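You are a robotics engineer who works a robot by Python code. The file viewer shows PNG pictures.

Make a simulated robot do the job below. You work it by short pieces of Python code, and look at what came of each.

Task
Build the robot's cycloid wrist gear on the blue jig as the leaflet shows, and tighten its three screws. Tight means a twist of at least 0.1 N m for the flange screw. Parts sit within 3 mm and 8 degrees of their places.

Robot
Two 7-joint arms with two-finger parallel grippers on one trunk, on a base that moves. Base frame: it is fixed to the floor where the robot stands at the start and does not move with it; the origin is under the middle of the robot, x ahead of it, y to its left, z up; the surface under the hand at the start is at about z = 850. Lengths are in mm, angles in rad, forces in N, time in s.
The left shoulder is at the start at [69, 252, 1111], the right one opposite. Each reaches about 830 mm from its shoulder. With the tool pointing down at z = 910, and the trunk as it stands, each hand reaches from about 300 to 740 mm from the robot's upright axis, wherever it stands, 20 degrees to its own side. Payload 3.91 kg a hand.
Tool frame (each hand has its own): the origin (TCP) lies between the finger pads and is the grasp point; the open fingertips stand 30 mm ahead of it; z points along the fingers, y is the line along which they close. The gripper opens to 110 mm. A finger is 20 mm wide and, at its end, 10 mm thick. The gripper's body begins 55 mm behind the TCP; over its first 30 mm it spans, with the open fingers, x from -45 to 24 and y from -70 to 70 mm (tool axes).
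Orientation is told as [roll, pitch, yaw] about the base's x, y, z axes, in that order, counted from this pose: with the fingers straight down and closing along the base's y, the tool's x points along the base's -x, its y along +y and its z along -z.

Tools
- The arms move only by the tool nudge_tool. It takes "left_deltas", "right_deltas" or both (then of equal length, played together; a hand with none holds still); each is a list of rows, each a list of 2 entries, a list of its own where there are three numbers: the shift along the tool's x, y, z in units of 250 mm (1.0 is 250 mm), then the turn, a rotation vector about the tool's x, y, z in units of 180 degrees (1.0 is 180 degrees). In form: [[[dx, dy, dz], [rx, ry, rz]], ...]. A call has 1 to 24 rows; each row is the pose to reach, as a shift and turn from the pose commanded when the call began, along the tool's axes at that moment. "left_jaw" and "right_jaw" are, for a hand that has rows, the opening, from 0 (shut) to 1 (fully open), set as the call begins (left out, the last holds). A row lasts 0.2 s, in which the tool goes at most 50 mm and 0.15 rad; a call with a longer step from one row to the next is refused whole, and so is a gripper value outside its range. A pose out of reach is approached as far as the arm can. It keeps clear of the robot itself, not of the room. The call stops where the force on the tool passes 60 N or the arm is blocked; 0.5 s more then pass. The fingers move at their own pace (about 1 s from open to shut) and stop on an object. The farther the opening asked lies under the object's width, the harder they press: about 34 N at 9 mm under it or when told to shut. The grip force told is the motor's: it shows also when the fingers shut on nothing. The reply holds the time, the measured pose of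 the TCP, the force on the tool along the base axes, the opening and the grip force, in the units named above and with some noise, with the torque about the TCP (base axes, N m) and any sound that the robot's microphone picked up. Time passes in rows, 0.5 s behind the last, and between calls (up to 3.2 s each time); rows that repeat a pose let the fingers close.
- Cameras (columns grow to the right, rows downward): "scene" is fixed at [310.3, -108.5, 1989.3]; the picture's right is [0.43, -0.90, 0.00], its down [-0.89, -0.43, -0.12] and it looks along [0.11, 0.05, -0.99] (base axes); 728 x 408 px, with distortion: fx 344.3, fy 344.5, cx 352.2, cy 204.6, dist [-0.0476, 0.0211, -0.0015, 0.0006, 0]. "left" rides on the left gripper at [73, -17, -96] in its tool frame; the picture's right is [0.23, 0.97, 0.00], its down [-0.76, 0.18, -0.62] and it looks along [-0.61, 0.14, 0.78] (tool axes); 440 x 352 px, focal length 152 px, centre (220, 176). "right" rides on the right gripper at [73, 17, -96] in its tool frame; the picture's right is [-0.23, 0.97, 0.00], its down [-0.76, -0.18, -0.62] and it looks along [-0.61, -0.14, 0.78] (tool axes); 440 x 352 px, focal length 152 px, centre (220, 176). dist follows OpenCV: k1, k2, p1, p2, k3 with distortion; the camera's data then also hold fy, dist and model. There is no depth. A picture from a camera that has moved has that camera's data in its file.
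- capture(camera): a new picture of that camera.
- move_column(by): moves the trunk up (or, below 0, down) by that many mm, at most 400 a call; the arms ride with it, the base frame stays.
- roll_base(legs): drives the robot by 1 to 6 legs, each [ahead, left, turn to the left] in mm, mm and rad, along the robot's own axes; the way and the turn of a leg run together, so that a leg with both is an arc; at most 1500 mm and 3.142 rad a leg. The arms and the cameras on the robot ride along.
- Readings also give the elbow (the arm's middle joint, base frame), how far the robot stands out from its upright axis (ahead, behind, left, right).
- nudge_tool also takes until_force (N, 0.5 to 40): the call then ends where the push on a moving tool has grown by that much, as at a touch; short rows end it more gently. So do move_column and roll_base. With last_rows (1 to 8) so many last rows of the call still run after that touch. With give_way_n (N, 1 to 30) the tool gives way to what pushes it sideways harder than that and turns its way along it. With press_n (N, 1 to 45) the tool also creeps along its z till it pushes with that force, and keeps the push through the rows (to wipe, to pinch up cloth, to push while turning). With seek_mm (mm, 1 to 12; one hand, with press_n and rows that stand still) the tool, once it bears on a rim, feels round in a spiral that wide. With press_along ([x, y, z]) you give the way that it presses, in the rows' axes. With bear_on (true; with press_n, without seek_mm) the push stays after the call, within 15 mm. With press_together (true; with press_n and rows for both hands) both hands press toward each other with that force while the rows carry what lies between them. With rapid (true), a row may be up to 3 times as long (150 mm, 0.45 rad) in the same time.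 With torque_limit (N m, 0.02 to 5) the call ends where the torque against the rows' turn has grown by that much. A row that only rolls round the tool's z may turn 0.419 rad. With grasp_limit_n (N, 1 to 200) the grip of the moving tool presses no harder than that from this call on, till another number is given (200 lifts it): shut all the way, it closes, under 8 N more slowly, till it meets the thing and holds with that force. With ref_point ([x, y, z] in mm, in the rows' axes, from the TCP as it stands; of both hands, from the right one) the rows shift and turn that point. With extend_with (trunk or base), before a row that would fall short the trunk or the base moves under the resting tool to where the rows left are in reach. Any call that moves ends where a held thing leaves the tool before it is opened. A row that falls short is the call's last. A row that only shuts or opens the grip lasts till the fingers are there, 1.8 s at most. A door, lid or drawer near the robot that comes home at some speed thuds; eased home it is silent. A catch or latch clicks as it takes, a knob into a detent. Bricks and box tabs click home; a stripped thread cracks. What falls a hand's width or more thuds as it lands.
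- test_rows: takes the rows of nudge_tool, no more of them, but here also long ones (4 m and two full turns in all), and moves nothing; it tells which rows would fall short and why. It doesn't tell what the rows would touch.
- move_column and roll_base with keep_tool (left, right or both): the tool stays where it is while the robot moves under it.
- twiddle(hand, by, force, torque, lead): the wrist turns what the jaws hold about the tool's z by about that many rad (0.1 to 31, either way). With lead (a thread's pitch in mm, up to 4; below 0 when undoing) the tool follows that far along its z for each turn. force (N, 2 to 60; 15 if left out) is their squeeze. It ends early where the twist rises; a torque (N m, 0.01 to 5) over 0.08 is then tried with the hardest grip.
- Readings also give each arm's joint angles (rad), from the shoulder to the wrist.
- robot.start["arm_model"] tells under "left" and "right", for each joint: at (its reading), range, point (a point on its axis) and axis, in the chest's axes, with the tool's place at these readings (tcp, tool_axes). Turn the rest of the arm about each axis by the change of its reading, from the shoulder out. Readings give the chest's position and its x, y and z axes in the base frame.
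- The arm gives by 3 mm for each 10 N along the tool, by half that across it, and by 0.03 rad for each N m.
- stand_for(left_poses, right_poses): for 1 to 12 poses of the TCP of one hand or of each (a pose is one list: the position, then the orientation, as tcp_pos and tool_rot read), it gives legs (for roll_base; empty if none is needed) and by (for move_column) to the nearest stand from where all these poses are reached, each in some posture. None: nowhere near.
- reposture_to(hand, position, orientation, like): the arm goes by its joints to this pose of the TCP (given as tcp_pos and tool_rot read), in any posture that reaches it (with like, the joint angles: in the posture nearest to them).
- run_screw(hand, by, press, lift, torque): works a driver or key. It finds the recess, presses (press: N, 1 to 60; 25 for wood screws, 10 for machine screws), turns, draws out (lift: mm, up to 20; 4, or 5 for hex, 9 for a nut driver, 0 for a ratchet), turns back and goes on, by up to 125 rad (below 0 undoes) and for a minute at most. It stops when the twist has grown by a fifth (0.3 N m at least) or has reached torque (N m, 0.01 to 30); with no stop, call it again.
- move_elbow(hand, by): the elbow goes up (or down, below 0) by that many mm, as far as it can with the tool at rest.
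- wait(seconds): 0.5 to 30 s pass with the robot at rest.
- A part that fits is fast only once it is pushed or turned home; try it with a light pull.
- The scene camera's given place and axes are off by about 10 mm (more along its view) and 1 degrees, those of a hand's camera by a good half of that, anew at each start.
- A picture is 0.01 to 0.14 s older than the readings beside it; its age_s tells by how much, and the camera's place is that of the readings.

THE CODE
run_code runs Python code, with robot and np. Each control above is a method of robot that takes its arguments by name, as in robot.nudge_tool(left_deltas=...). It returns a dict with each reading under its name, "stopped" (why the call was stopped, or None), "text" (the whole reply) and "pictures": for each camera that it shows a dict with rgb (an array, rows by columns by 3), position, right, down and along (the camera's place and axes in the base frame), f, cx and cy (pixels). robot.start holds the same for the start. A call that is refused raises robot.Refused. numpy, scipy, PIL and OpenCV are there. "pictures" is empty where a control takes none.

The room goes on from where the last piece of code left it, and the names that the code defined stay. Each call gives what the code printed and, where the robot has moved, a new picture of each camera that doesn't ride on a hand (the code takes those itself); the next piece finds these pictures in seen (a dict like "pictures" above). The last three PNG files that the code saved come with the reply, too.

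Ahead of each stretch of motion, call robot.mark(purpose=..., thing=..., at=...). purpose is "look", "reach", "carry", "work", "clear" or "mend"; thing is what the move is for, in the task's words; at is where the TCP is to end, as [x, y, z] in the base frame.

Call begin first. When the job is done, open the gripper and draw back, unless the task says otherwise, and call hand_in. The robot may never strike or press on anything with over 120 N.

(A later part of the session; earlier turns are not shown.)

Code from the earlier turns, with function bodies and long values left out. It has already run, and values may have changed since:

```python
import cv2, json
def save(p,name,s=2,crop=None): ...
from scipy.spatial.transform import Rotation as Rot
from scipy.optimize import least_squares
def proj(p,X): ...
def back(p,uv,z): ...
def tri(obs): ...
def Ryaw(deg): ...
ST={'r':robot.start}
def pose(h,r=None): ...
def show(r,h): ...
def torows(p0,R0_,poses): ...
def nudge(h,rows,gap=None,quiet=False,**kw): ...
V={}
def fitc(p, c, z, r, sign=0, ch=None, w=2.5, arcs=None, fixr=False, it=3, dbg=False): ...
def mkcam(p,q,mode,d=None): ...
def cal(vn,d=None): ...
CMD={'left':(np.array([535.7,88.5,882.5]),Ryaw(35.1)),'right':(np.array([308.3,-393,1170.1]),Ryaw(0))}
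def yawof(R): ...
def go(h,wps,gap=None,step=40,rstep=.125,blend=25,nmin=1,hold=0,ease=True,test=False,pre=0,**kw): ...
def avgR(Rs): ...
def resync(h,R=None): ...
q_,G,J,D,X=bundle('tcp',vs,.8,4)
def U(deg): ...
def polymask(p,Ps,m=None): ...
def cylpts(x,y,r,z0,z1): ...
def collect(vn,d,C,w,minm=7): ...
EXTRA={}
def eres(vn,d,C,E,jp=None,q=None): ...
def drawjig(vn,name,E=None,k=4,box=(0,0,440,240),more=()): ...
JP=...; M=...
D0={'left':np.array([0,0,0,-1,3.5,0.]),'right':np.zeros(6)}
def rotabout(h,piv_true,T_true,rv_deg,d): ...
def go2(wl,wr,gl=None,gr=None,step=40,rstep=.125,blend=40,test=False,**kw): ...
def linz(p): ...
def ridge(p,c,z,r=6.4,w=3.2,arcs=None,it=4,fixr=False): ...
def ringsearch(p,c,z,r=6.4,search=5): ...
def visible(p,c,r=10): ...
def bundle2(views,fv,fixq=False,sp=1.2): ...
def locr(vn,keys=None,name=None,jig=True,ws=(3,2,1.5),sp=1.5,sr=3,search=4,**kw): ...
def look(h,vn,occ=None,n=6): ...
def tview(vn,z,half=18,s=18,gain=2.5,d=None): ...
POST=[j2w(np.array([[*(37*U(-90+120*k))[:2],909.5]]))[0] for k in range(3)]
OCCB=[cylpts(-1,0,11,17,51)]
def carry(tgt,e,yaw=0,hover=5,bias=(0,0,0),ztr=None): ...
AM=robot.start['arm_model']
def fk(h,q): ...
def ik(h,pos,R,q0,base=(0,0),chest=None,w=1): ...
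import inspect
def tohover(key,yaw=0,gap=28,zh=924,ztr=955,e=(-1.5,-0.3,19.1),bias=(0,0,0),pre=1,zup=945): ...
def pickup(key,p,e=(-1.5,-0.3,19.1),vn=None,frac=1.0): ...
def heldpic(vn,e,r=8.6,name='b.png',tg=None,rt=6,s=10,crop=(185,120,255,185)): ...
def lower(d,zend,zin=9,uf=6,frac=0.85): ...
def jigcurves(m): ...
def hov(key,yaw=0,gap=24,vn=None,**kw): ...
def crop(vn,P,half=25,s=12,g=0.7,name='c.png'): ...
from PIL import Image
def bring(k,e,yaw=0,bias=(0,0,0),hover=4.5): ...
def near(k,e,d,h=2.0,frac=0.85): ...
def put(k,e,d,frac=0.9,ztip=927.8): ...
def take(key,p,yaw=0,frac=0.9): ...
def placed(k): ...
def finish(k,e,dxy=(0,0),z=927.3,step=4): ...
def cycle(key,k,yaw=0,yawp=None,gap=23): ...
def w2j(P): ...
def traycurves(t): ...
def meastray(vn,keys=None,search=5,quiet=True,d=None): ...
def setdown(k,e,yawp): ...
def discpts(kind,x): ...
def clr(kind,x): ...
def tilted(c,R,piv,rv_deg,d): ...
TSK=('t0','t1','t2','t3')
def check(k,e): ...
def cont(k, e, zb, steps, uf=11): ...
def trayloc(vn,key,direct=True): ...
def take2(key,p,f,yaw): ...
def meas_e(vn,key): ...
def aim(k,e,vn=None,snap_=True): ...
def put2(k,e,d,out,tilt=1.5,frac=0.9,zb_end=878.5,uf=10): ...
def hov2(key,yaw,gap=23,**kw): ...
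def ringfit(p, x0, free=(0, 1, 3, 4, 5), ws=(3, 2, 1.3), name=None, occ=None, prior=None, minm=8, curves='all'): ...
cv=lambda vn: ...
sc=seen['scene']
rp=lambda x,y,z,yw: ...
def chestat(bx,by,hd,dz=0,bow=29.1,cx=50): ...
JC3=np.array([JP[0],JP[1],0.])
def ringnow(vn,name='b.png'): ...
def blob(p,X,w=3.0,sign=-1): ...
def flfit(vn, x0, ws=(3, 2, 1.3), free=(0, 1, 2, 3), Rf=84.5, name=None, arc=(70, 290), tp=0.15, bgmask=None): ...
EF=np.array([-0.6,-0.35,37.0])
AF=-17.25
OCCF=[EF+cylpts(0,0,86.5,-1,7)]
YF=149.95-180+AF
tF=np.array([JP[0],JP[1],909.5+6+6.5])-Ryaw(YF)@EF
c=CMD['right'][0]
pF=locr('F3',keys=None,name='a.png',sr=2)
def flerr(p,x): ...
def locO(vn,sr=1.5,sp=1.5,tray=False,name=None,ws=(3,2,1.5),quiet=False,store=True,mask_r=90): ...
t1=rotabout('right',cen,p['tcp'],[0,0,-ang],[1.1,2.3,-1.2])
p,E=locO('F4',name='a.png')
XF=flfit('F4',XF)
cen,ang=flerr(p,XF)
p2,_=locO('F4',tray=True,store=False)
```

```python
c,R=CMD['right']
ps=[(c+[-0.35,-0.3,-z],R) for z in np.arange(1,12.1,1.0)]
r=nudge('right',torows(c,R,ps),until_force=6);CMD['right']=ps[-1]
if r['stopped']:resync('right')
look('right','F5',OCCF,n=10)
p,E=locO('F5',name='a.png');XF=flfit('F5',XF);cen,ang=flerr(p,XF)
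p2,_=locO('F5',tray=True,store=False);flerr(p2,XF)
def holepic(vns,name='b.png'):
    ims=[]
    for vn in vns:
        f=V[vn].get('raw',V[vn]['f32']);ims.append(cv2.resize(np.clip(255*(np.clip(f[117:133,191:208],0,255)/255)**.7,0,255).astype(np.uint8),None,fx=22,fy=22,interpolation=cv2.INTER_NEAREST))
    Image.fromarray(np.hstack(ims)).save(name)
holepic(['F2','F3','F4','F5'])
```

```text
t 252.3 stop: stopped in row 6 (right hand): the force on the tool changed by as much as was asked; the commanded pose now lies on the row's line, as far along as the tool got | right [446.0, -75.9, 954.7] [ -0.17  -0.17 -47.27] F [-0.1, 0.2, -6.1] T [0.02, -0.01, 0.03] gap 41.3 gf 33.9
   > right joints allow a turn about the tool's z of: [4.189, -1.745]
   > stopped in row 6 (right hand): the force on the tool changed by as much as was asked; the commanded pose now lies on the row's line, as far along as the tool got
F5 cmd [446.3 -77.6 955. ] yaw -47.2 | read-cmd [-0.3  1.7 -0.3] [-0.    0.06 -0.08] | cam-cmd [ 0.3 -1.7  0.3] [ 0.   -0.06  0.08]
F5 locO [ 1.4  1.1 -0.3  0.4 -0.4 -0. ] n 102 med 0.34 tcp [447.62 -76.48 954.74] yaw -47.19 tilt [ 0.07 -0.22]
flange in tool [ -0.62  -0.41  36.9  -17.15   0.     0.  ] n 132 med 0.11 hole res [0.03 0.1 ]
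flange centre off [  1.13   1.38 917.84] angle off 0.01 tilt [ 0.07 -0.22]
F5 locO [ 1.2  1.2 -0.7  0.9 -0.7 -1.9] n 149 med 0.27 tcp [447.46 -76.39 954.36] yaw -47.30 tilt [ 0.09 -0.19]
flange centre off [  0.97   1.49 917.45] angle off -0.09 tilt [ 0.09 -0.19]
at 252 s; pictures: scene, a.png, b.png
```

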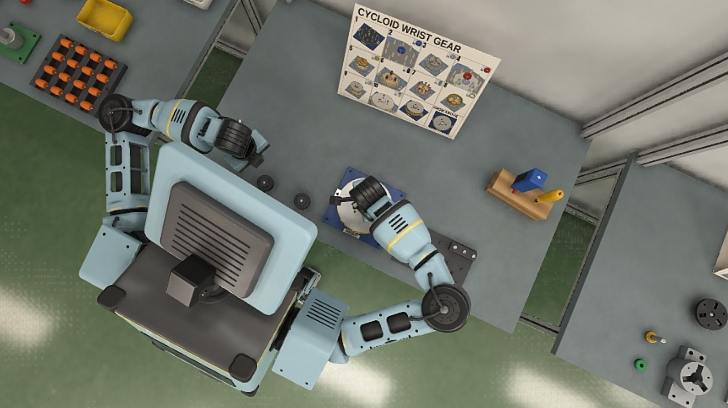

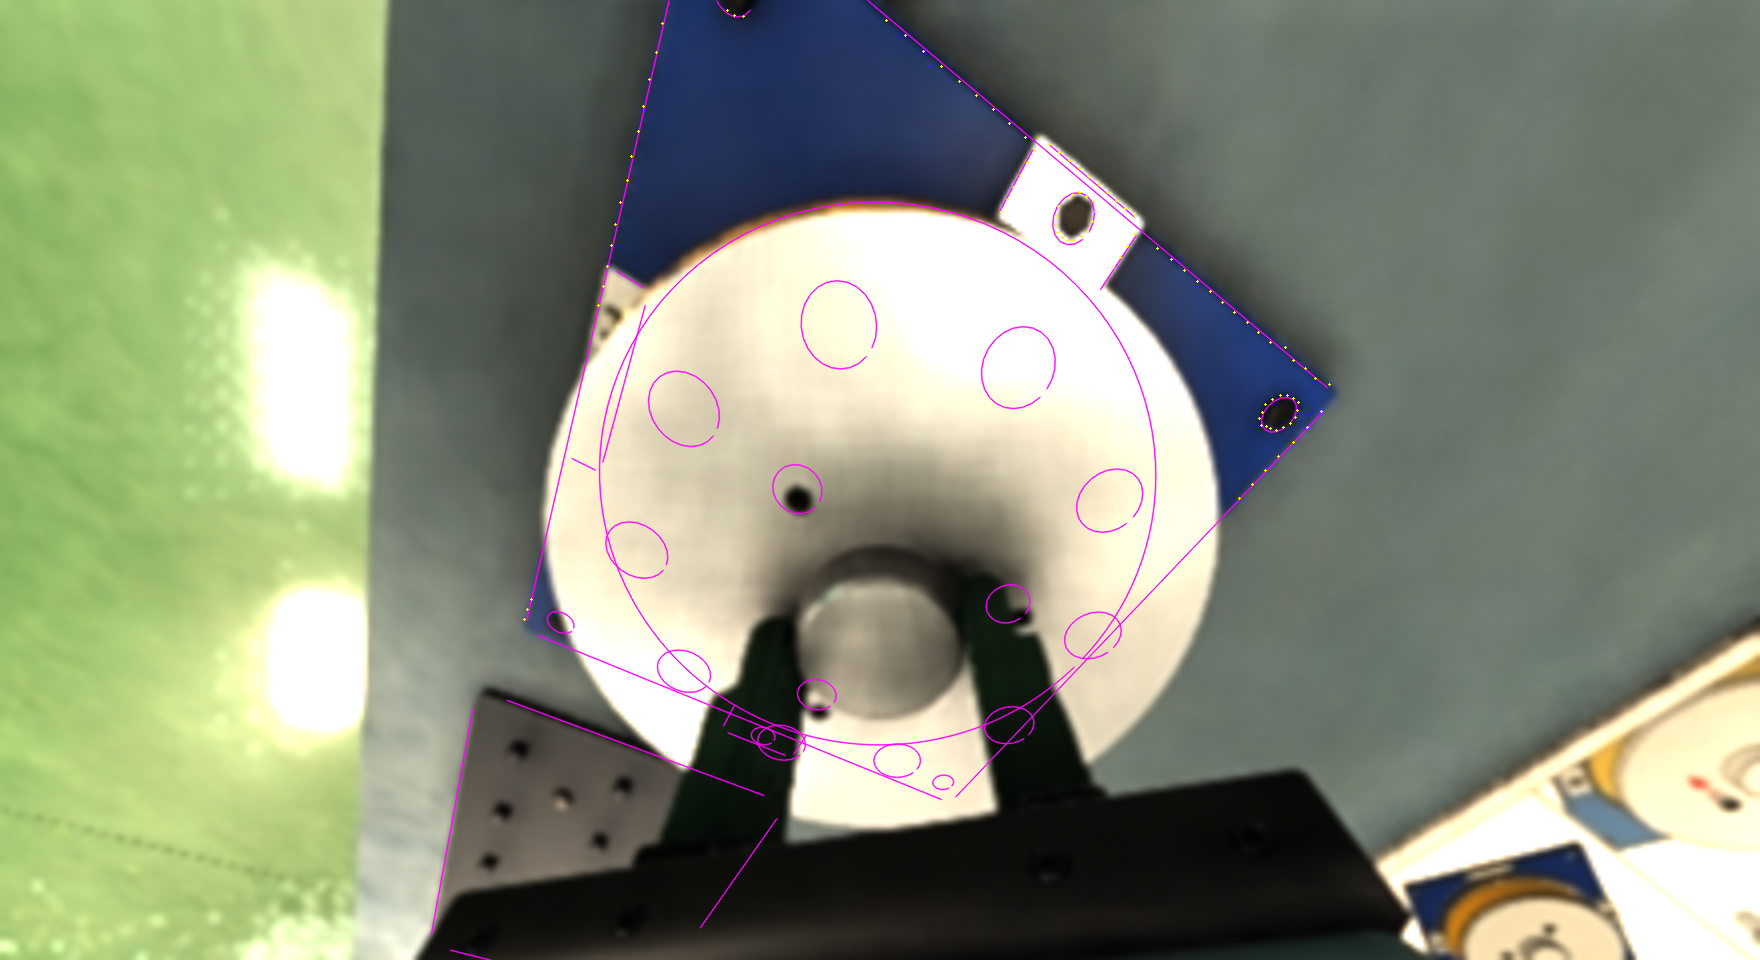

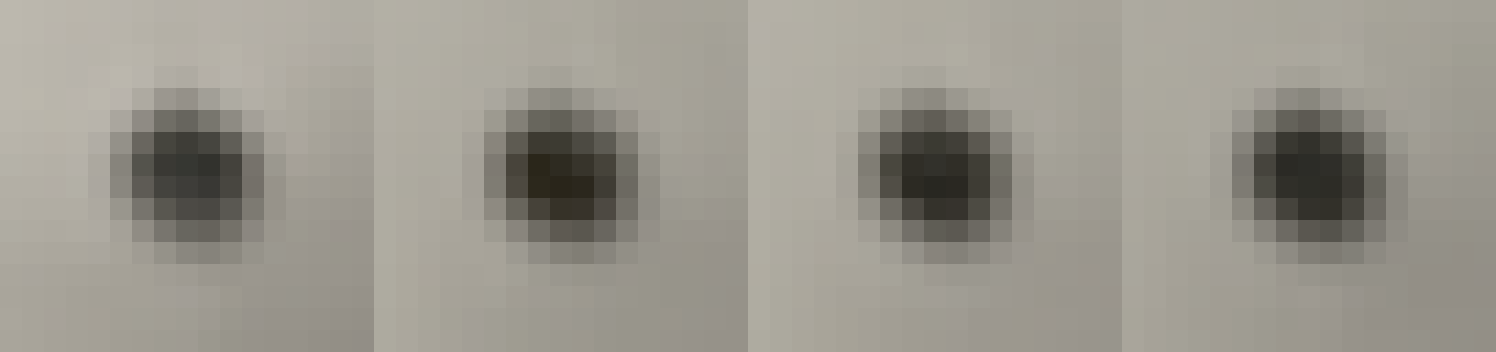

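```python
c,R=CMD['right']
r=go('right',[(c+[-0.95,-1.65,-0.2],None)],nmin=2)
def flcheck(vn):
    global XF
    look('right',vn,OCCF,n=10)
    p,E=locO(vn,name='a.png');XF=flfit(vn,XF);c1,a1=flerr(p,XF)
    p2,_=locO(vn,tray=True,store=False);c2,a2=flerr(p2,XF);return p,(c1+c2)/2,(a1+a2)/2
p,cen,ang=flcheck('F6')
```

```text
t 253.1 stop: None | right [444.5, -77.2, 956.4] [ -0.17  -0.17 -47.27] F [-0.6, 0.2, -6.5] T [-0.04, 0.02, 0.02] gap 41.3 gf 34.2
   > right joints allow a turn about the tool's z of: [4.363, -1.745]
F6 cmd [445.3 -79.3 954.8] yaw -47.2 | read-cmd [-0.8  2.1  1.6] [-0.    0.06 -0.08] | cam-cmd [1.8 0.3 0.2] [ 0.09 -0.05 -0.03]
F6 locO [ 1.1  0.7 -1.1  0.3 -0.4  0.1] n 100 med 0.34 tcp [446.87 -77.34 954.64] yaw -47.24 tilt [ 0.07 -0.18]
flange in tool [ -0.61  -0.39  36.91 -17.2    0.     0.  ] n 132 med 0.10 hole res [0.03 0.1 ]
flange centre off [  0.39   0.56 917.74] angle off 0.02 tilt [ 0.07 -0.18]
F6 locO [ 1.   0.8 -1.4  0.8 -0.6 -1.2] n 145 med 0.23 tcp [446.74 -77.32 954.33] yaw -47.31 tilt [ 0.08 -0.15]
flange centre off [  0.26   0.6  917.43] angle off -0.06 tilt [ 0.08 -0.15]
at 253 s; pictures: scene, a.png
```

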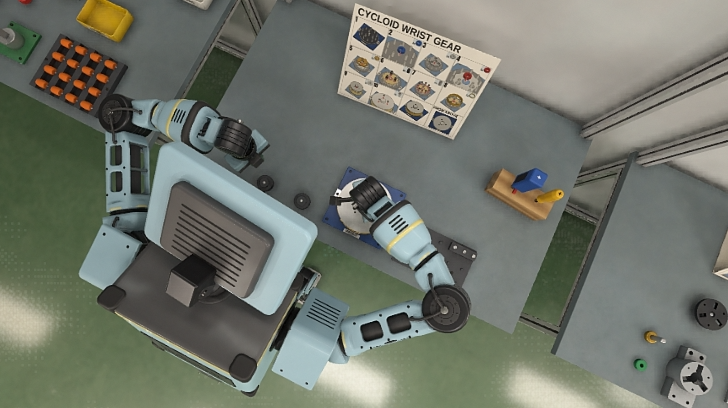

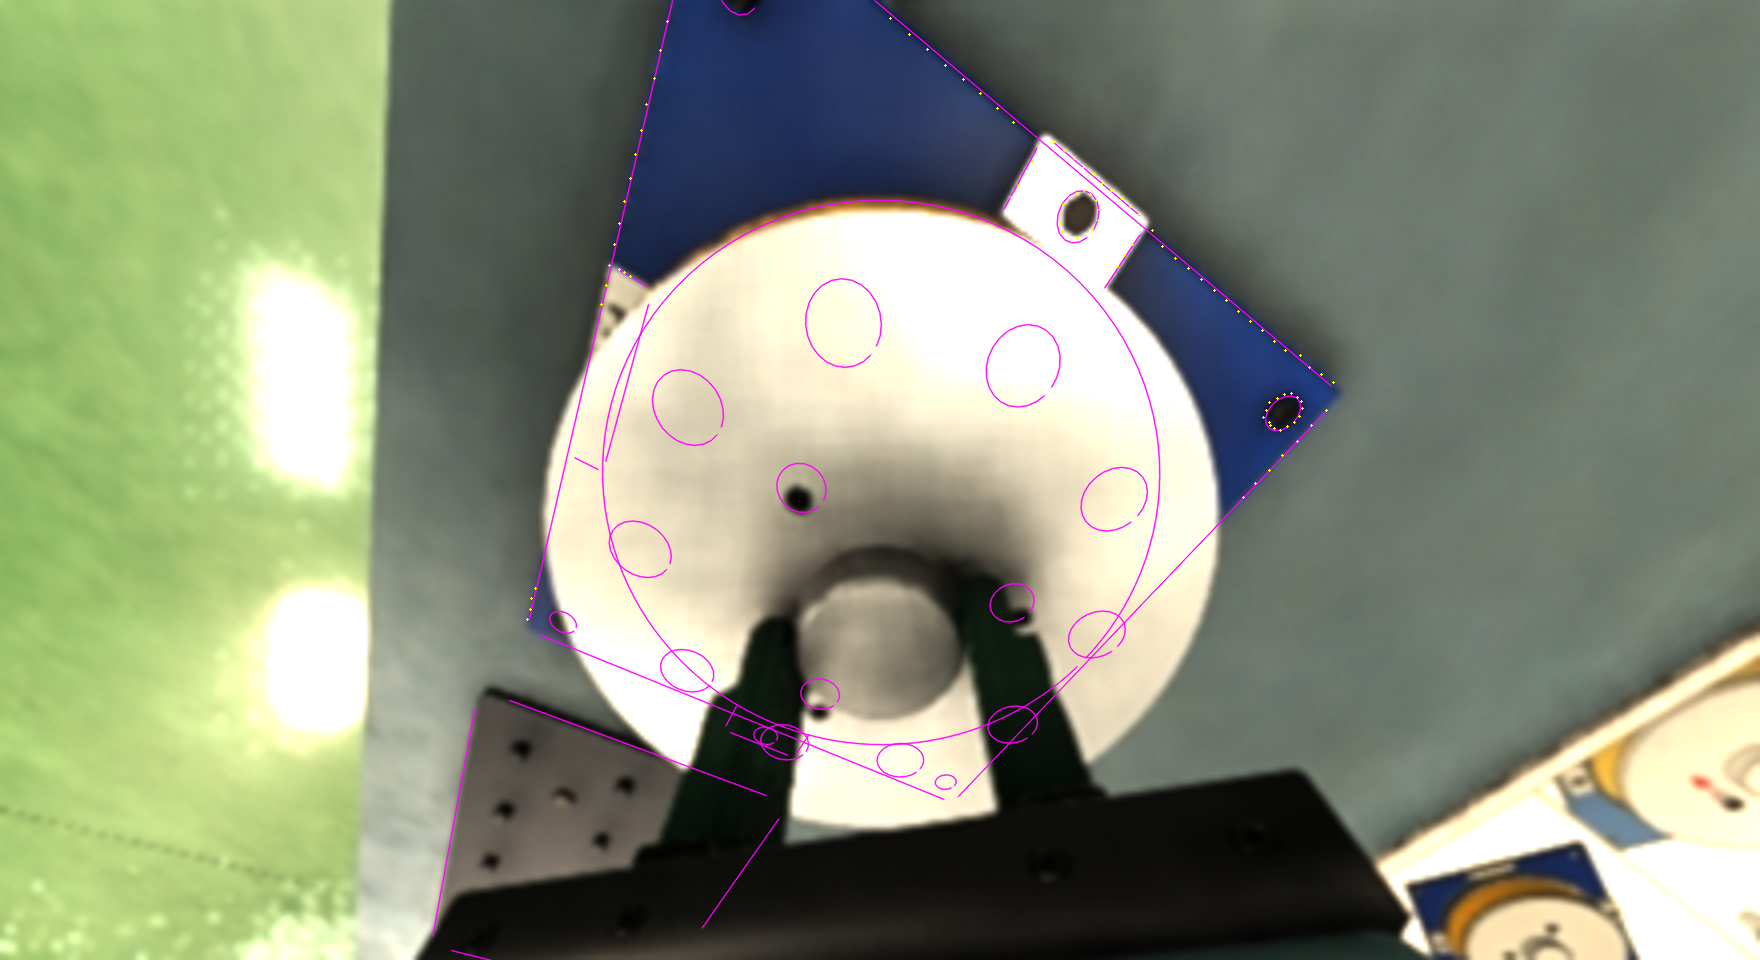

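```python
c,R=CMD['right']
ps=[(c+np.array(d),R) for d in [(-.25,-.85,0),(-.25,-.85,-.8),(-.25,-.85,-1.6),(-.25,-.85,-2.4)]]
r=nudge('right',torows(c,R,ps));CMD['right']=ps[-1]
p,cen,ang=flcheck('F7')
```

```text
t 254.2 stop: None | right [445.9, -78.1, 952.2] [ -0.17  -0.17 -47.27] F [-0.3, -0.1, -5.9] T [0.0, 0.0, 0.02] gap 41.3 gf 34.1
   > right joints allow a turn about the tool's z of: [4.363, -1.745]
F7 cmd [445.1 -80.1 952.4] yaw -47.2 | read-cmd [ 0.8  2.  -0.2] [-0.    0.06 -0.08] | cam-cmd [ 1.3 -0.7  0.4] [ 0.07  0.04 -0.03]
F7 locO [ 1.2  1.3  0.3  0.4 -0.4 -0.4] n 98 med 0.34 tcp [447.29 -78.12 952.79] yaw -47.27 tilt [ 0.02 -0.18]
flange in tool [ -0.63  -0.41  36.9  -17.15   0.     0.  ] n 132 med 0.09 hole res [0.03 0.13]
flange centre off [  0.77  -0.25 915.9 ] angle off -0.07 tilt [ 0.02 -0.18]
F7 locO [ 1.   1.4 -0.   1.  -0.6 -2. ] n 147 med 0.24 tcp [447.13 -78.08 952.46] yaw -47.36 tilt [ 0.03 -0.15]
flange centre off [  0.63  -0.19 915.57] angle off -0.17 tilt [ 0.03 -0.15]
at 254 s; pictures: scene, a.png
```

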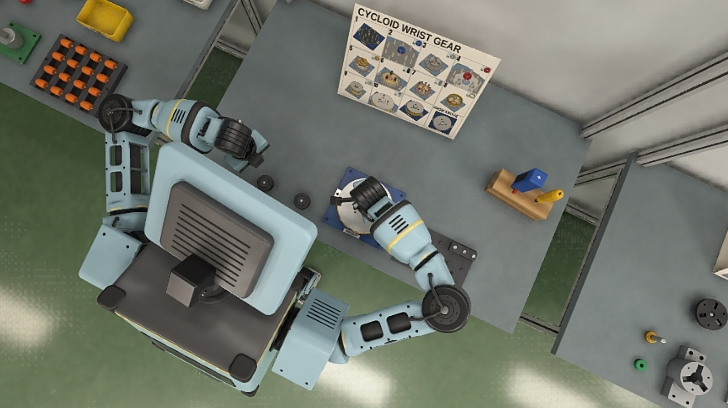

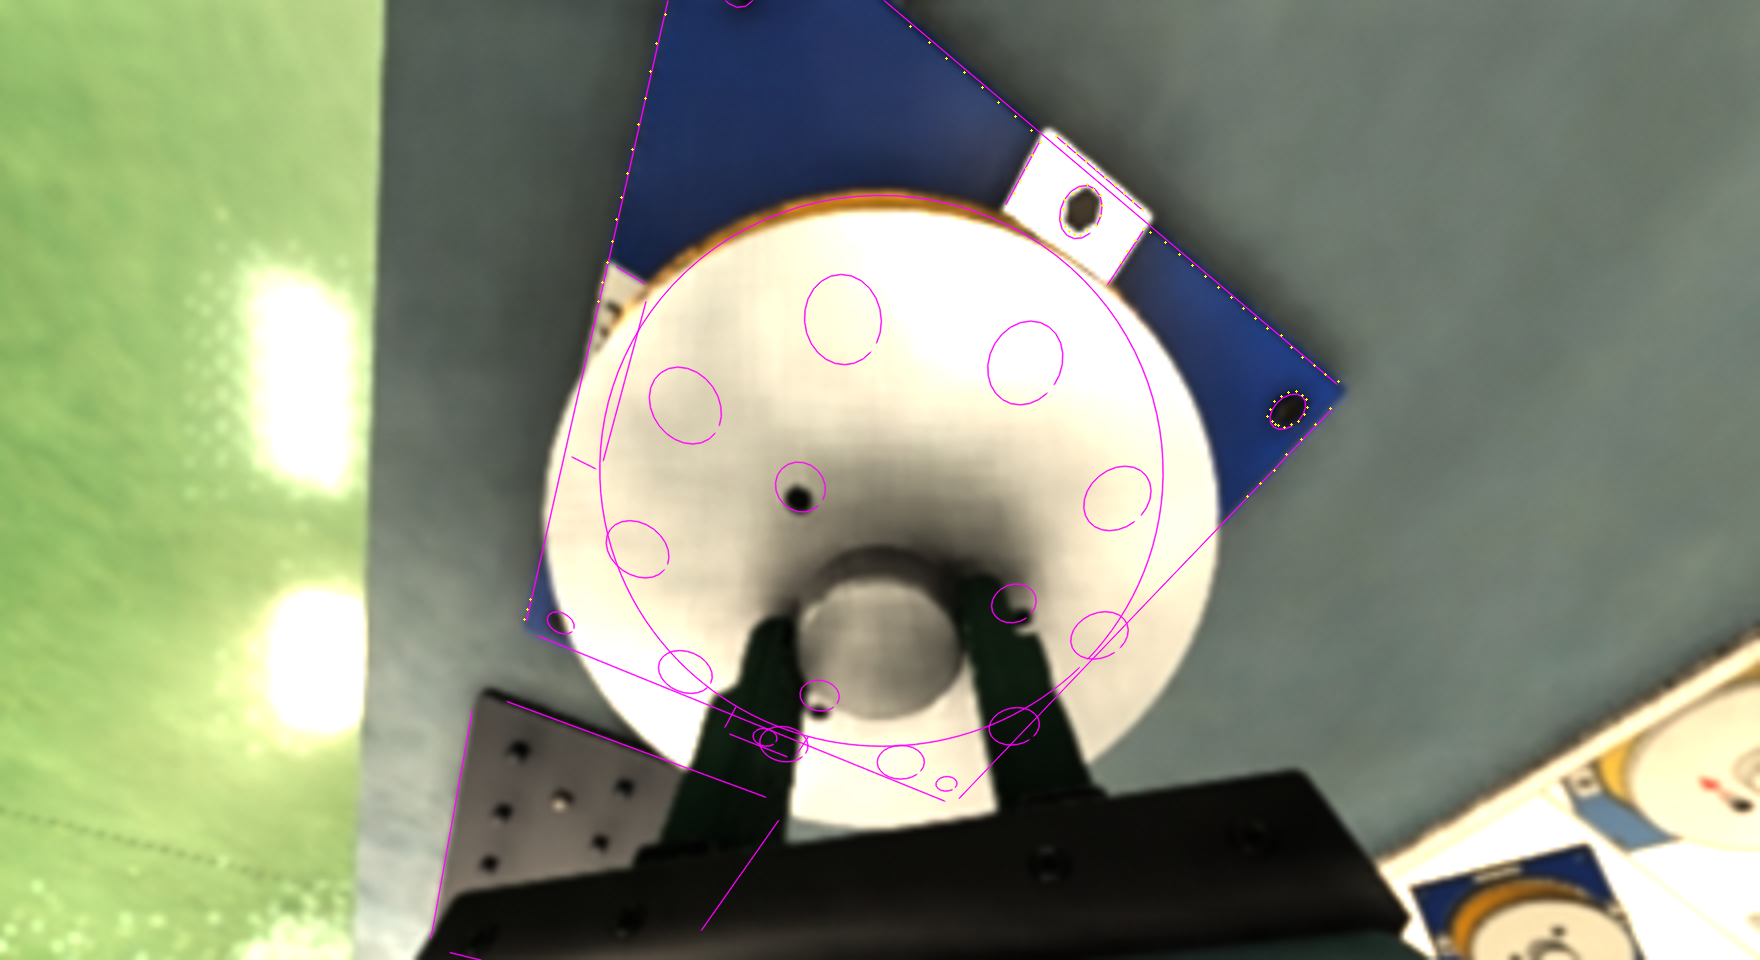

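```python
c,R=CMD['right']
ps=[(c+[-0.4,0,-z],R) for z in np.arange(1,9.1,1.0)]
r=nudge('right',torows(c,R,ps),until_force=8);CMD['right']=ps[-1]
if r['stopped']:resync('right')
p,cen,ang=flcheck('F8')
```

```text
t 255.8 stop: stopped in row 5 (right hand): the force on the tool changed by as much as was asked; the commanded pose now lies on the row's line, as far along as the tool got | right [446.1, -79.3, 951.4] [ -0.17  -0.17 -47.27] F [0.2, -0.7, -6.3] T [0.0, 0.01, -0.01] gap 41.3 gf 33.8
   > right joints allow a turn about the tool's z of: [4.189, -1.745]
   > stopped in row 5 (right hand): the force on the tool changed by as much as was asked; the commanded pose now lies on the row's line, as far along as the tool got
F8 cmd [446.4 -79.9 951.2] yaw -47.2 | read-cmd [-0.3  0.6  0.2] [-0.03  0.05 -0.08] | cam-cmd [ 0.3 -0.6 -0.2] [ 0.03 -0.05  0.08]
F8 locO [ 0.4  2.  -0.2  0.4 -0.3 -0.2] n 96 med 0.31 tcp [446.8  -77.87 951.07] yaw -47.20 tilt [ 0.06 -0.18]
flange in tool [ -0.57  -0.45  36.9  -17.17   0.     0.  ] n 131 med 0.12 hole res [0.03 0.06]
flange centre off [  0.25   0.02 914.17] angle off 0.02 tilt [ 0.06 -0.18]
F8 locO [ 0.2  2.1 -0.6  1.2 -0.6 -2.1] n 143 med 0.26 tcp [446.63 -77.79 950.62] yaw -47.31 tilt [ 0.08 -0.14]
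flange centre off [  0.09   0.12 913.73] angle off -0.08 tilt [ 0.08 -0.14]
at 256 s; pictures: scene, a.png
```

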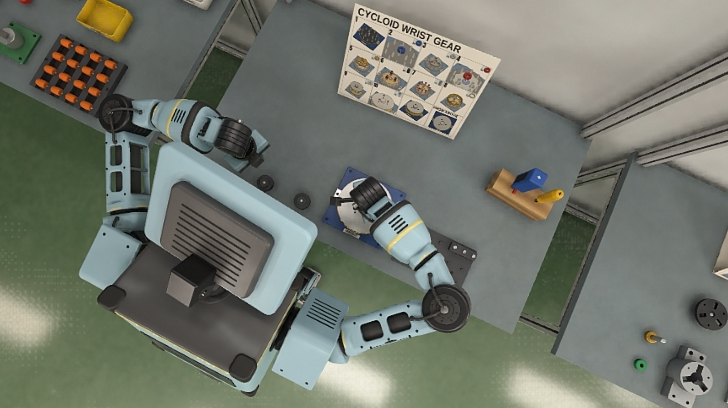

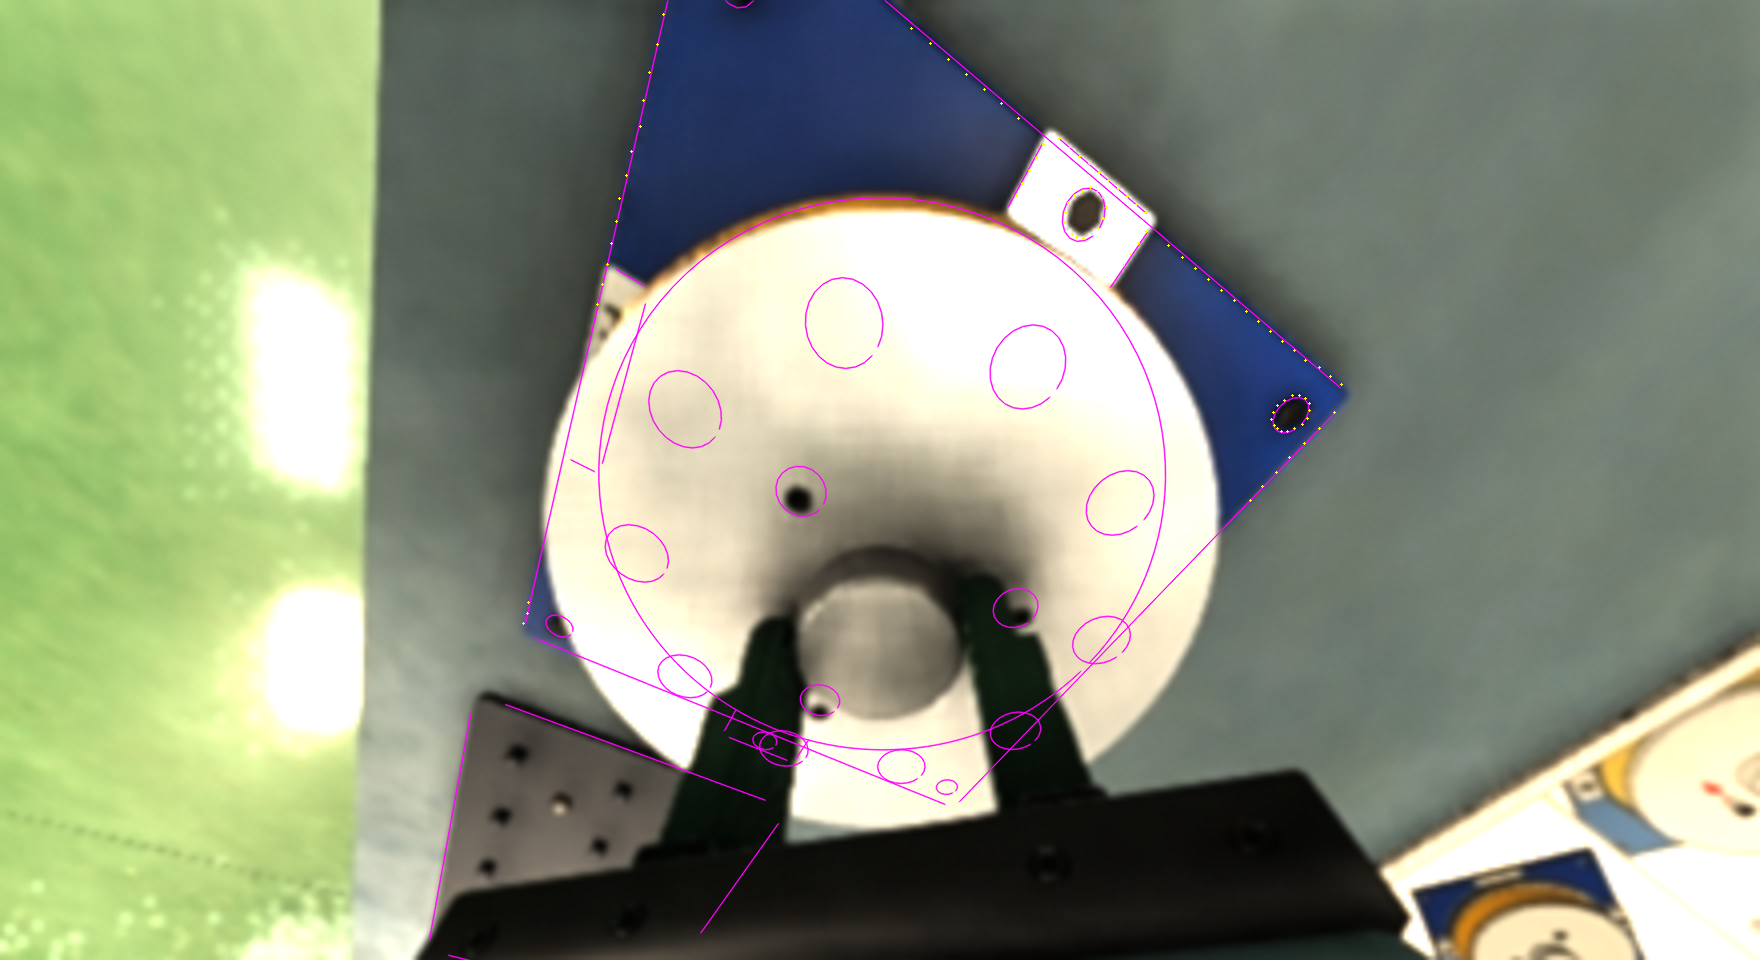

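```python
p43=cal('L43',D0['left']);p40=cal('L40',D['L40']);p42=cal('L42',D['L42'])
Image.fromarray(np.hstack([cv2.resize(V[v]['rgb'][20:240,0:200],None,fx=4,fy=4,interpolation=cv2.INTER_CUBIC) for v in('L43','L40')])).save('a.png')
print(tri([(p43,(152,152)),(p40,(128,108)),(sc,(318,274))]))
print(tri([(p43,(130,96)),(p40,(68,24))]))
print(tri([(p43,(12,120)),(p40,(52,180))]))
print(ST['r']['stands out'],ST['r']['right_elbow'],ST['r']['left_elbow'])
print(back(sc,np.array([529,321.]),100),back(sc,np.array([572,207.]),100))
```

```text
(array([111.07876058,  18.87876613, 525.98301007]), [array([5.86, 5.32]), array([9.87, 3.32]), array([-13.8 ,   2.42])])
(array([ 82.88096647, 259.91746993, 495.99410592]), [array([-1.71,  0.51]), array([ 2.11, -1.13])])
(array([-118.74636307,  123.32776504,  716.69972145]), [array([42.87, 48.31]), array([-62.04, -48.87])])
[503.0, 300.0, 487.0, 550.0] [289.9, -332.5, 1218.8] [359.1, 560.6, 1137.0]
[  361.85165185 -1140.98410215   100.        ] [ 1040.17061314 -1125.07746879   100.        ]
at 256 s; pictures: a.png
```

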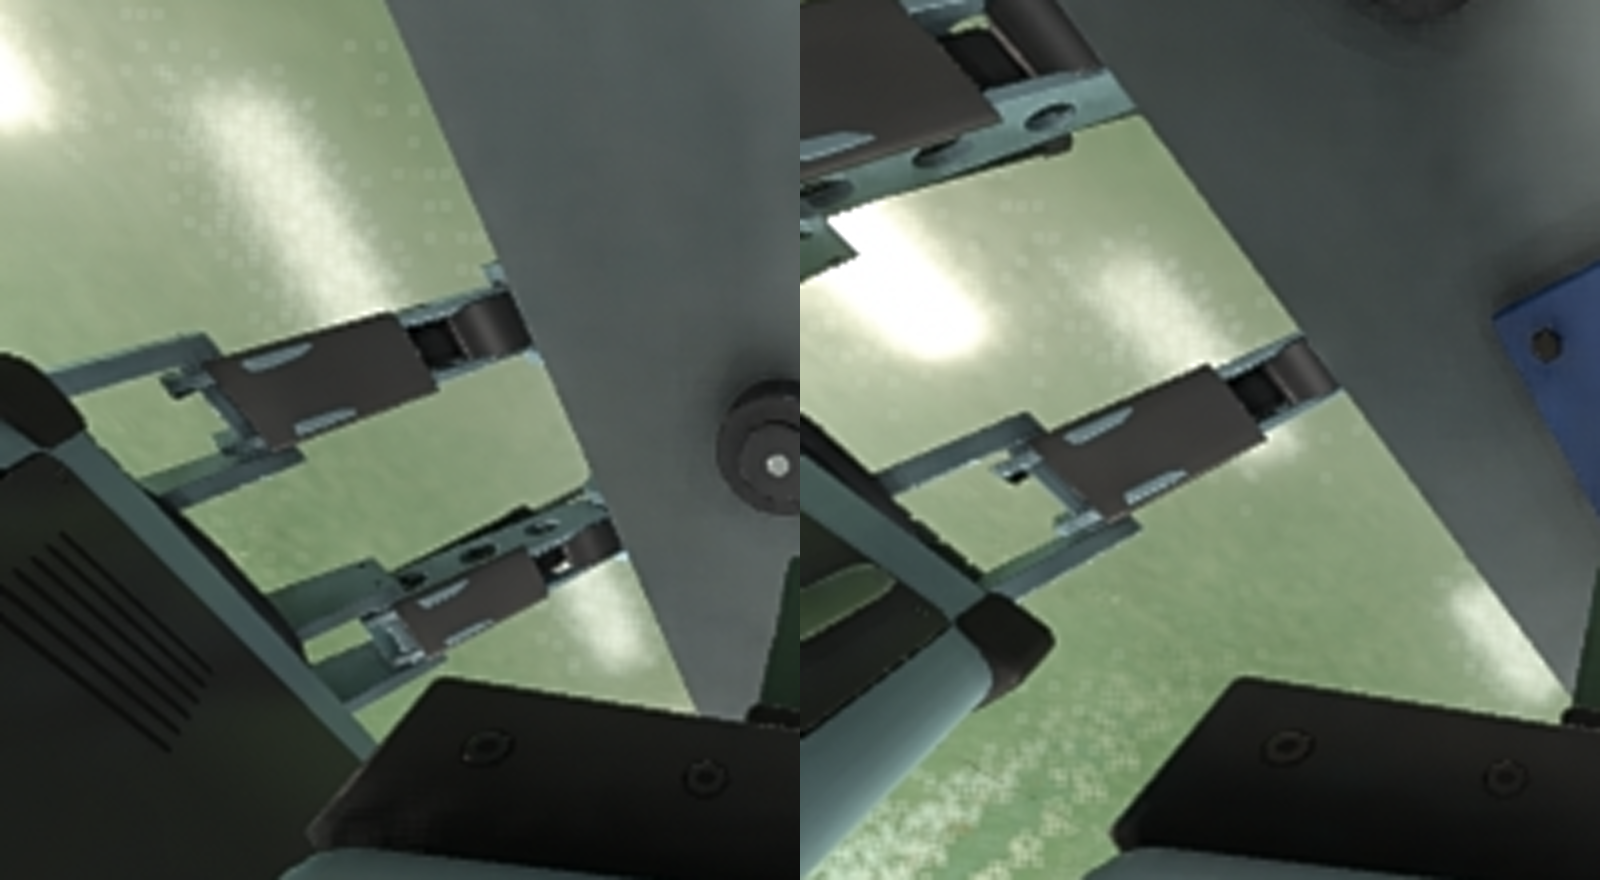

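```python
c,R=CMD['right']
robot.mark(purpose='clear',thing='flange',at=[float(c[0]),float(c[1]),985])
ps=[(c+[0,0,-.6],R),(c+[0,0,3],R),(c+[0,0,14],R),(c+[0,0,28],R),(c+[0,0,36],R)]
r=nudge('right',torows(c,R,ps),gap=58);CMD['right']=ps[-1]
look('right','F9',n=10);p,E=locO('F9',name='a.png')
def flworld(vn,p,z=913.5):
    f=fitc(p,JP[:2],z,84.5,-1,w=3,fixr=False);hs=[]
    for P_ in POST:
        X=np.r_[P_[:2],z]
        if visible(p,X,4):hs.append((back(p,blob(p,X,w=4),z)-X)[:2].round(2))
    print('rim',(f['c']-JC3).round(2),round(f['r'],2),'holes off',hs)
flworld('F9',p)
robot.mark(purpose='reach',thing='electric driver',at=[703,-480,1040])
r=robot.move_column(by=150);ST['r']=r;show(r,'right');show(r,'left');resync('left');resync('right')
print({k:r[k] for k in ['chest position','chest axes','robot x, y, heading','right_joint angles','left_joint angles']})
```

```text
t 257.4 stop: None | right [444.9, -78.3, 988.4] [ -0.11  -0.23 -47.27] F [0.2, -0.2, 0.4] T [-0.01, -0.01, 0.01] gap 58.4 gf 0.2
   > right joints allow a turn about the tool's z of: [4.363, -1.745]
F9 cmd [446.4 -79.9 987.2] yaw -47.2 | read-cmd [-1.5  1.6  1.2] [-0.04 -0.03 -0.08] | cam-cmd [ 0.3 -1.   0.4] [ 0.07 -0.14 -0.03]
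F9 locO [ 1.1  1.8  0.3  0.3 -0.2 -0. ] n 134 med 0.31 tcp [446.87 -77.74 988.3 ] yaw -47.25 tilt [ 0.14 -0.17]
rim [  0.33  -0.04 913.5 ] 84.72 holes off [array([ 0.59, -0.05]), array([0.22, 0.17])]
t 259.8 stop: None | right [447.1, -78.7, 1126.6] [ -0.23  -0.11 -47.27] F [0.5, -0.3, 0.6] T [0.02, 0.0, -0.02] gap 58.4 gf 0.0
   > right hand out of reach, approached as far as the arm can: row 1
t 259.8 stop: None | left [421.0, 263.5, 1139.7] [  -0.29   -0.34 -109.89] F [0.2, -0.2, 0.2] T [0.0, 0.02, 0.0] gap 14.5 gf 0.1
   > right hand out of reach, approached as far as the arm can: row 1
{'chest position': [-16.6, 140.9, 1262.8], 'chest axes': [[0.9923, -0.0031, -0.1234], [0.0031, 1.0, -0.0003], [0.1234, -0.0001, 0.9924]], 'robot x, y, heading': [1.5, 142.6, -0.01], 'right_joint angles': [-0.742, 2.566, 0.763, 1.787, -1.035, 1.145, -1.47], 'left_joint angles': [1.578, 0.52, -1.211, 1.813, 1.55, -1.885, -0.646]}
at 260 s; pictures: scene, a.png
```

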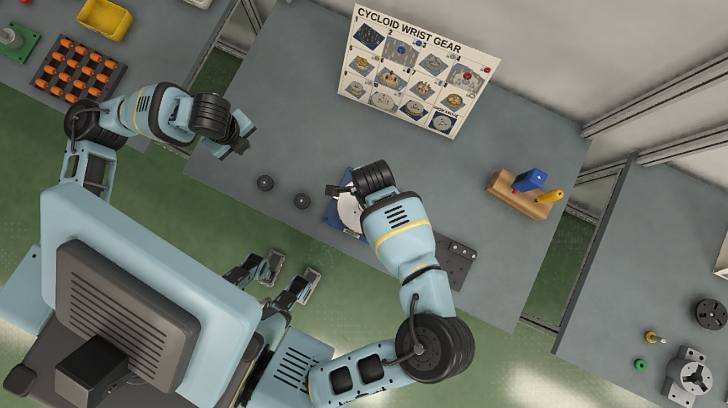

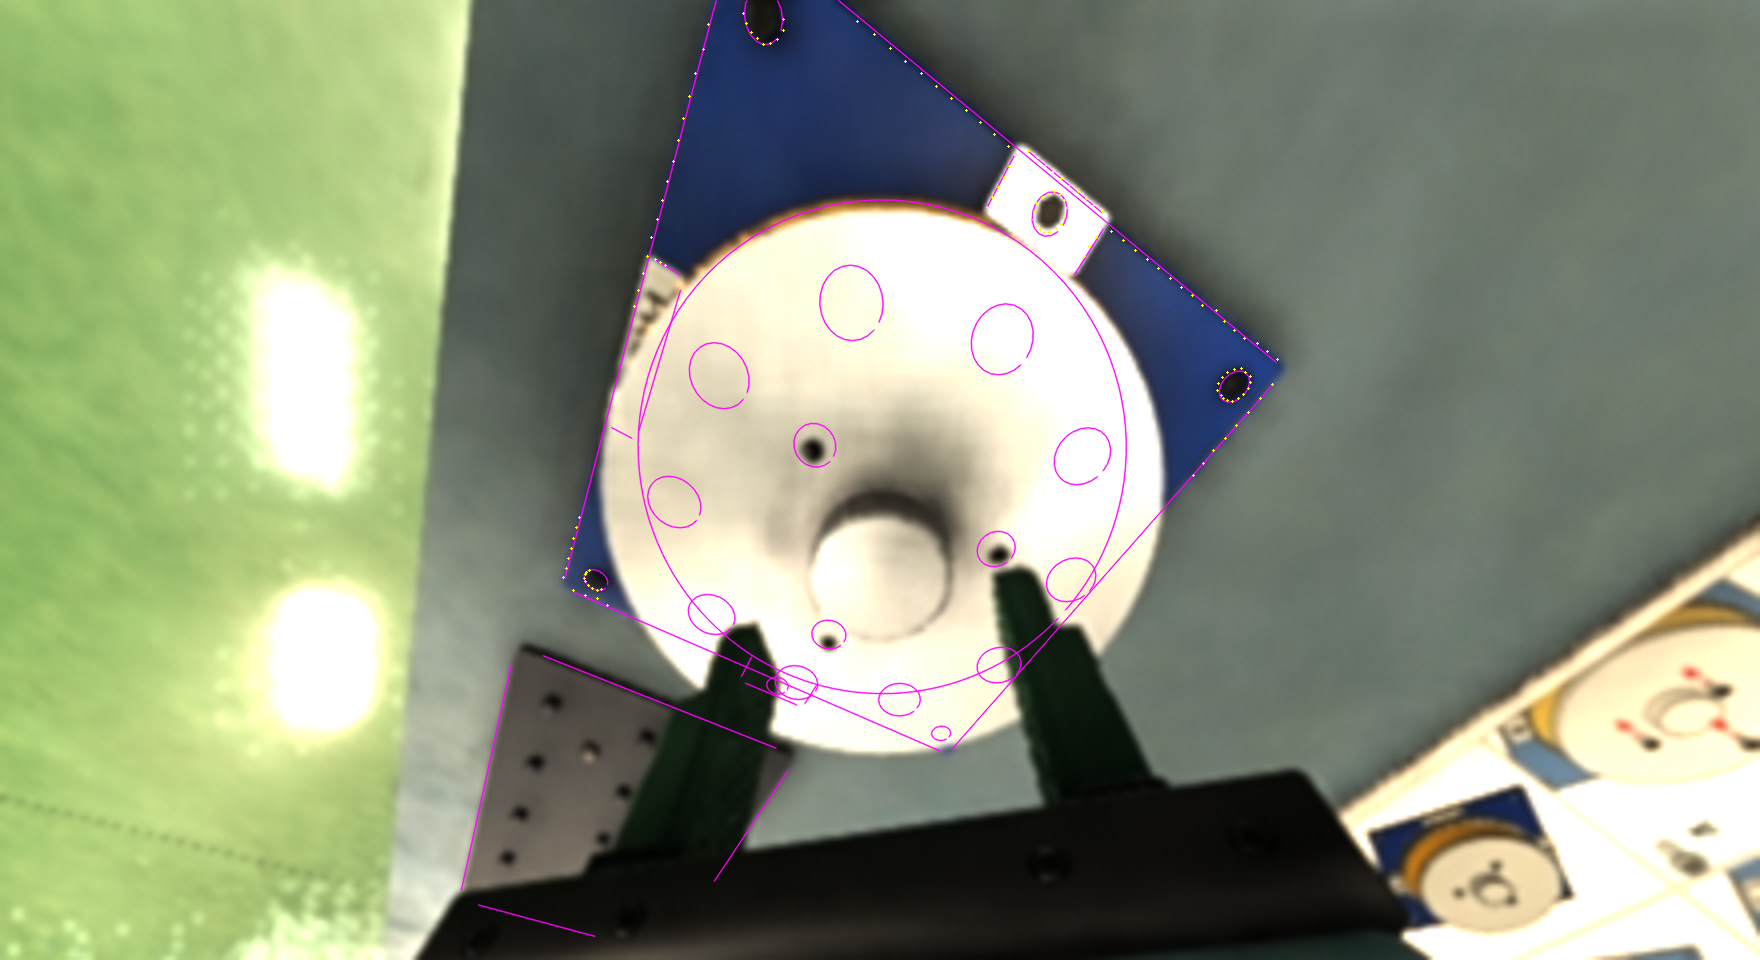

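```python
qr=np.array(ST['r']['right_joint angles']);RG=np.array(AM['right']['range'])
def mk(dy,jy): return [('drv',703,-480,1040,dy),('drvup',703,-480,1115,dy),('scr',454,-453,1050,jy),('p0',446,-116,1080,jy),('p1',479,-60,1080,jy),('p2',415,-60,1080,jy),('p1u',479,-60,1130,jy),('p2u',415,-60,1130,jy)]
out=[]
for bx in (80,120,150):
  for hd in (0,10,20,30):
    for by in (-160,-110,-60,-10,40,90):
        ch=chestat(bx,by,hd,142.8,7.1,-18);ms=[]
        for n_,x,y,z,yw in mk(-96,-60):
            if n_ in('drvup','scr','p0'):continue
            q,er_,mg=ik('right',np.array([x,y,z],float),Ryaw(yw),qr,chest=ch);ms.append(round(mg-er_*.02,2))
        out.append((min(ms),bx,by,hd,ms))
out.sort(key=lambda o:-o[0])
for o in out[:14]:print(o)
```

```text
(np.float64(0.14), 80, -60, 30, [np.float64(0.57), np.float64(0.19), np.float64(0.14), np.float64(0.23), np.float64(0.17)])
(np.float64(0.12), 80, -10, 20, [np.float64(0.3), np.float64(0.13), np.float64(0.12), np.float64(0.17), np.float64(0.16)])
(np.float64(0.09), 80, 40, 20, [np.float64(0.27), np.float64(0.28), np.float64(0.09), np.float64(0.3), np.float64(0.11)])
(np.float64(0.09), 120, 40, 10, [np.float64(0.17), np.float64(0.09), np.float64(0.09), np.float64(0.13), np.float64(0.13)])
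(np.float64(0.08), 120, -10, 20, [np.float64(0.49), np.float64(0.13), np.float64(0.08), np.float64(0.17), np.float64(0.1)])
(np.float64(0.06), 120, -60, 30, [np.float64(0.42), np.float64(0.16), np.float64(0.06), np.float64(0.21), np.float64(0.08)])
(np.float64(0.04), 80, -10, 30, [np.float64(0.61), np.float64(0.22), np.float64(0.04), np.float64(0.24), np.float64(0.06)])
(np.float64(0.04), 120, 90, 10, [np.float64(0.04), np.float64(0.24), np.float64(0.04), np.float64(0.27), np.float64(0.06)])
(np.float64(0.03), 150, 40, 10, [np.float64(0.3), np.float64(0.09), np.float64(0.03), np.float64(0.13), np.float64(0.05)])
(np.float64(0.02), 80, 90, 20, [np.float64(0.08), np.float64(0.23), np.float64(0.02), np.float64(0.25), np.float64(0.04)])
(np.float64(-0.0), 80, -60, 20, [np.float64(0.3), np.float64(-0.0), np.float64(-0.0), np.float64(0.02), np.float64(-0.0)])
(np.float64(-0.0), 80, -110, 30, [np.float64(0.49), np.float64(0.04), np.float64(-0.0), np.float64(0.08), np.float64(0.03)])
(np.float64(0.0), 150, -10, 20, [np.float64(0.51), np.float64(0.11), np.float64(0.0), np.float64(0.16), np.float64(0.03)])
(np.float64(0.0), 150, -60, 30, [np.float64(0.34), np.float64(0.13), np.float64(0.0), np.float64(0.16), np.float64(0.03)])
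at 260 s; pictures: none, as the robot has not moved
```

```python
out=[]
for bx in (10,40,70):
  for hd in (25,35,45):
    for by in (-200,-160,-120,-80,-40,0):
        ch=chestat(bx,by,hd,142.8,7.1,-18);ms=[]
        for n_,x,y,z,yw in mk(-6,-30):
            if n_ in('p1u','p2u'):continue
            q,er_,mg=ik('right',np.array([x,y,z],float),Ryaw(yw),qr,chest=ch);ms.append(round(float(mg-er_*.02),2))
        out.append((min(ms),bx,by,hd,ms))
out.sort(key=lambda o:-o[0])
for o in out[:14]:print(o)
```

```text
(0.19, 40, -80, 35, [0.26, 0.26, 0.21, 0.19, 0.25, 0.22])
(0.17, 10, -80, 35, [0.17, 0.18, 0.28, 0.28, 0.25, 0.24])
(0.13, 10, -120, 45, [0.25, 0.26, 0.13, 0.2, 0.3, 0.25])
(0.12, 10, -120, 35, [0.28, 0.28, 0.24, 0.3, 0.14, 0.12])
(0.12, 10, -160, 45, [0.29, 0.29, 0.12, 0.29, 0.26, 0.22])
(0.12, 10, -80, 45, [0.17, 0.17, 0.12, 0.13, 0.33, 0.15])
(0.12, 40, -40, 35, [0.14, 0.14, 0.24, 0.12, 0.3, 0.13])
(0.12, 70, -40, 25, [0.17, 0.18, 0.27, 0.18, 0.15, 0.12])
(0.1, 40, -120, 35, [0.37, 0.35, 0.14, 0.27, 0.14, 0.1])
(0.1, 70, -80, 35, [0.28, 0.28, 0.12, 0.1, 0.24, 0.15])
(0.09, 40, -120, 45, [0.28, 0.28, 0.09, 0.12, 0.3, 0.18])
(0.07, 10, -200, 45, [0.36, 0.35, 0.07, 0.29, 0.15, 0.11])
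(0.05, 10, -40, 35, [0.05, 0.05, 0.27, 0.22, 0.3, 0.22])
(0.05, 10, -40, 45, [0.05, 0.06, 0.06, 0.07, 0.26, 0.06])
at 260 s; pictures: none, as the robot has not moved
```

```python
def pseudo(B,X,yw):
    Rz=Rot.from_rotvec([0,0,-np.radians(B[2])]).as_matrix();v=Rz@(np.array(X,float)-[B[0],B[1],0])
    return (v+[1.5,142.6,0],yw-B[2])
for B in [(25,-85,35),(30,-75,32)]:
  for dy,jy in [(-6,-6),(-6,-25),(-96,-96)]:
    seq=[((600,-300,1130),dy),((703,-480,1120),dy),((703,-480,1040),dy),((703,-480,1115),dy),((454,-390,1100),jy),((454,-453,1045),jy),((454,-400,1130),jy),((415,-60,1130),jy),((415,-60,1075),jy),((479,-60,1075),jy),((446,-116,1075),jy),((446,-116,1130),jy)]
    wp=[pseudo(B,*s) for s in seq];p0,R0_=CMD['right']
    rows=torows(p0,R0_,[(w[0],Ryaw(w[1])) for w in wp])
    print(B,dy,jy,robot.test_rows(right_deltas=rows)['text'][:260])
```

```text
(25, -85, 35) -6 -6 every row is in reach
(25, -85, 35) -6 -25 every row is in reach
(25, -85, 35) -96 -96 every row is in reach
(30, -75, 32) -6 -6 every row is in reach
(30, -75, 32) -6 -25 every row is in reach
(30, -75, 32) -96 -96 every row is in reach
at 260 s; pictures: scene
```

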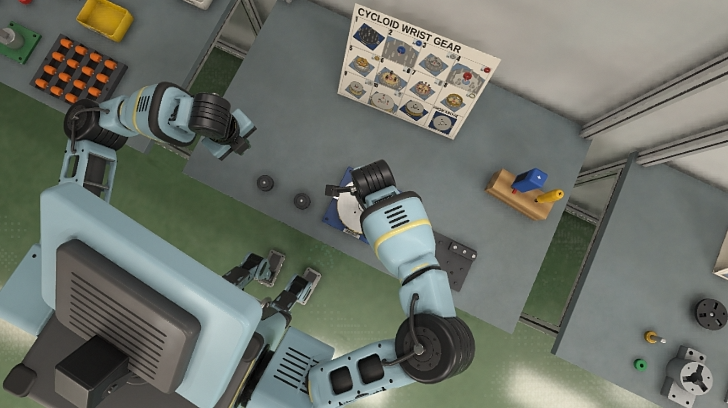

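```python
robot.mark(purpose='reach',thing='electric driver',at=[703,-480,1040])
r=robot.roll_base(legs=[[-40,-223,0.585]]);ST['r']=r;show(r,'right');show(r,'left');resync('left');resync('right')
print({k:r[k] for k in ['chest position','chest axes','robot x, y, heading','right_joint angles','stands out']})
look('right','B0');look('left','L44');save(V['B0'],'a.png',3);save(V['L44'],'b.png',3)
```

```text
t 262.4 stop: None | right [517.6, -19.5, 1128.7] [ -0.11  -0.29 -14.27] F [-1.3, -0.4, 0.2] T [0.0, -0.04, 0.01] gap 58.4 gf 0.0
t 262.4 stop: None | left [309.1, 253.4, 1142.1] [ -0.06  -0.4  -76.89] F [-0.3, 0.1, 0.5] T [0.0, 0.03, -0.02] gap 14.5 gf 0.0
{'chest position': [8.3, -85.7, 1260.7], 'chest axes': [[0.8335, 0.539, -0.1218], [-0.5431, 0.8397, -0.0004], [0.102, 0.0664, 0.9926]], 'robot x, y, heading': [19.8, -77.8, 0.573], 'right_joint angles': [-0.74, 2.564, 0.763, 1.789, -1.037, 1.145, -1.47], 'stands out': [503.0, 280.0, 465.0, 495.0]}
B0 cmd [ 517.8  -20.4 1128.7] yaw -14.2 | read-cmd [-0.2  0.9 -0. ] [-0.02  0.02 -0.08] | cam-cmd [ 0.2 -0.9  0. ] [ 0.02 -0.02  0.08]
L44 cmd [ 308.5  253.5 1141.4] yaw -76.9 | read-cmd [ 0.6 -0.1  0.7] [-0.03 -0.07  0.04] | cam-cmd [-0.6  0.1 -0.7] [ 0.03  0.07 -0.04]
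at 262 s; pictures: scene, a.png, b.png
```

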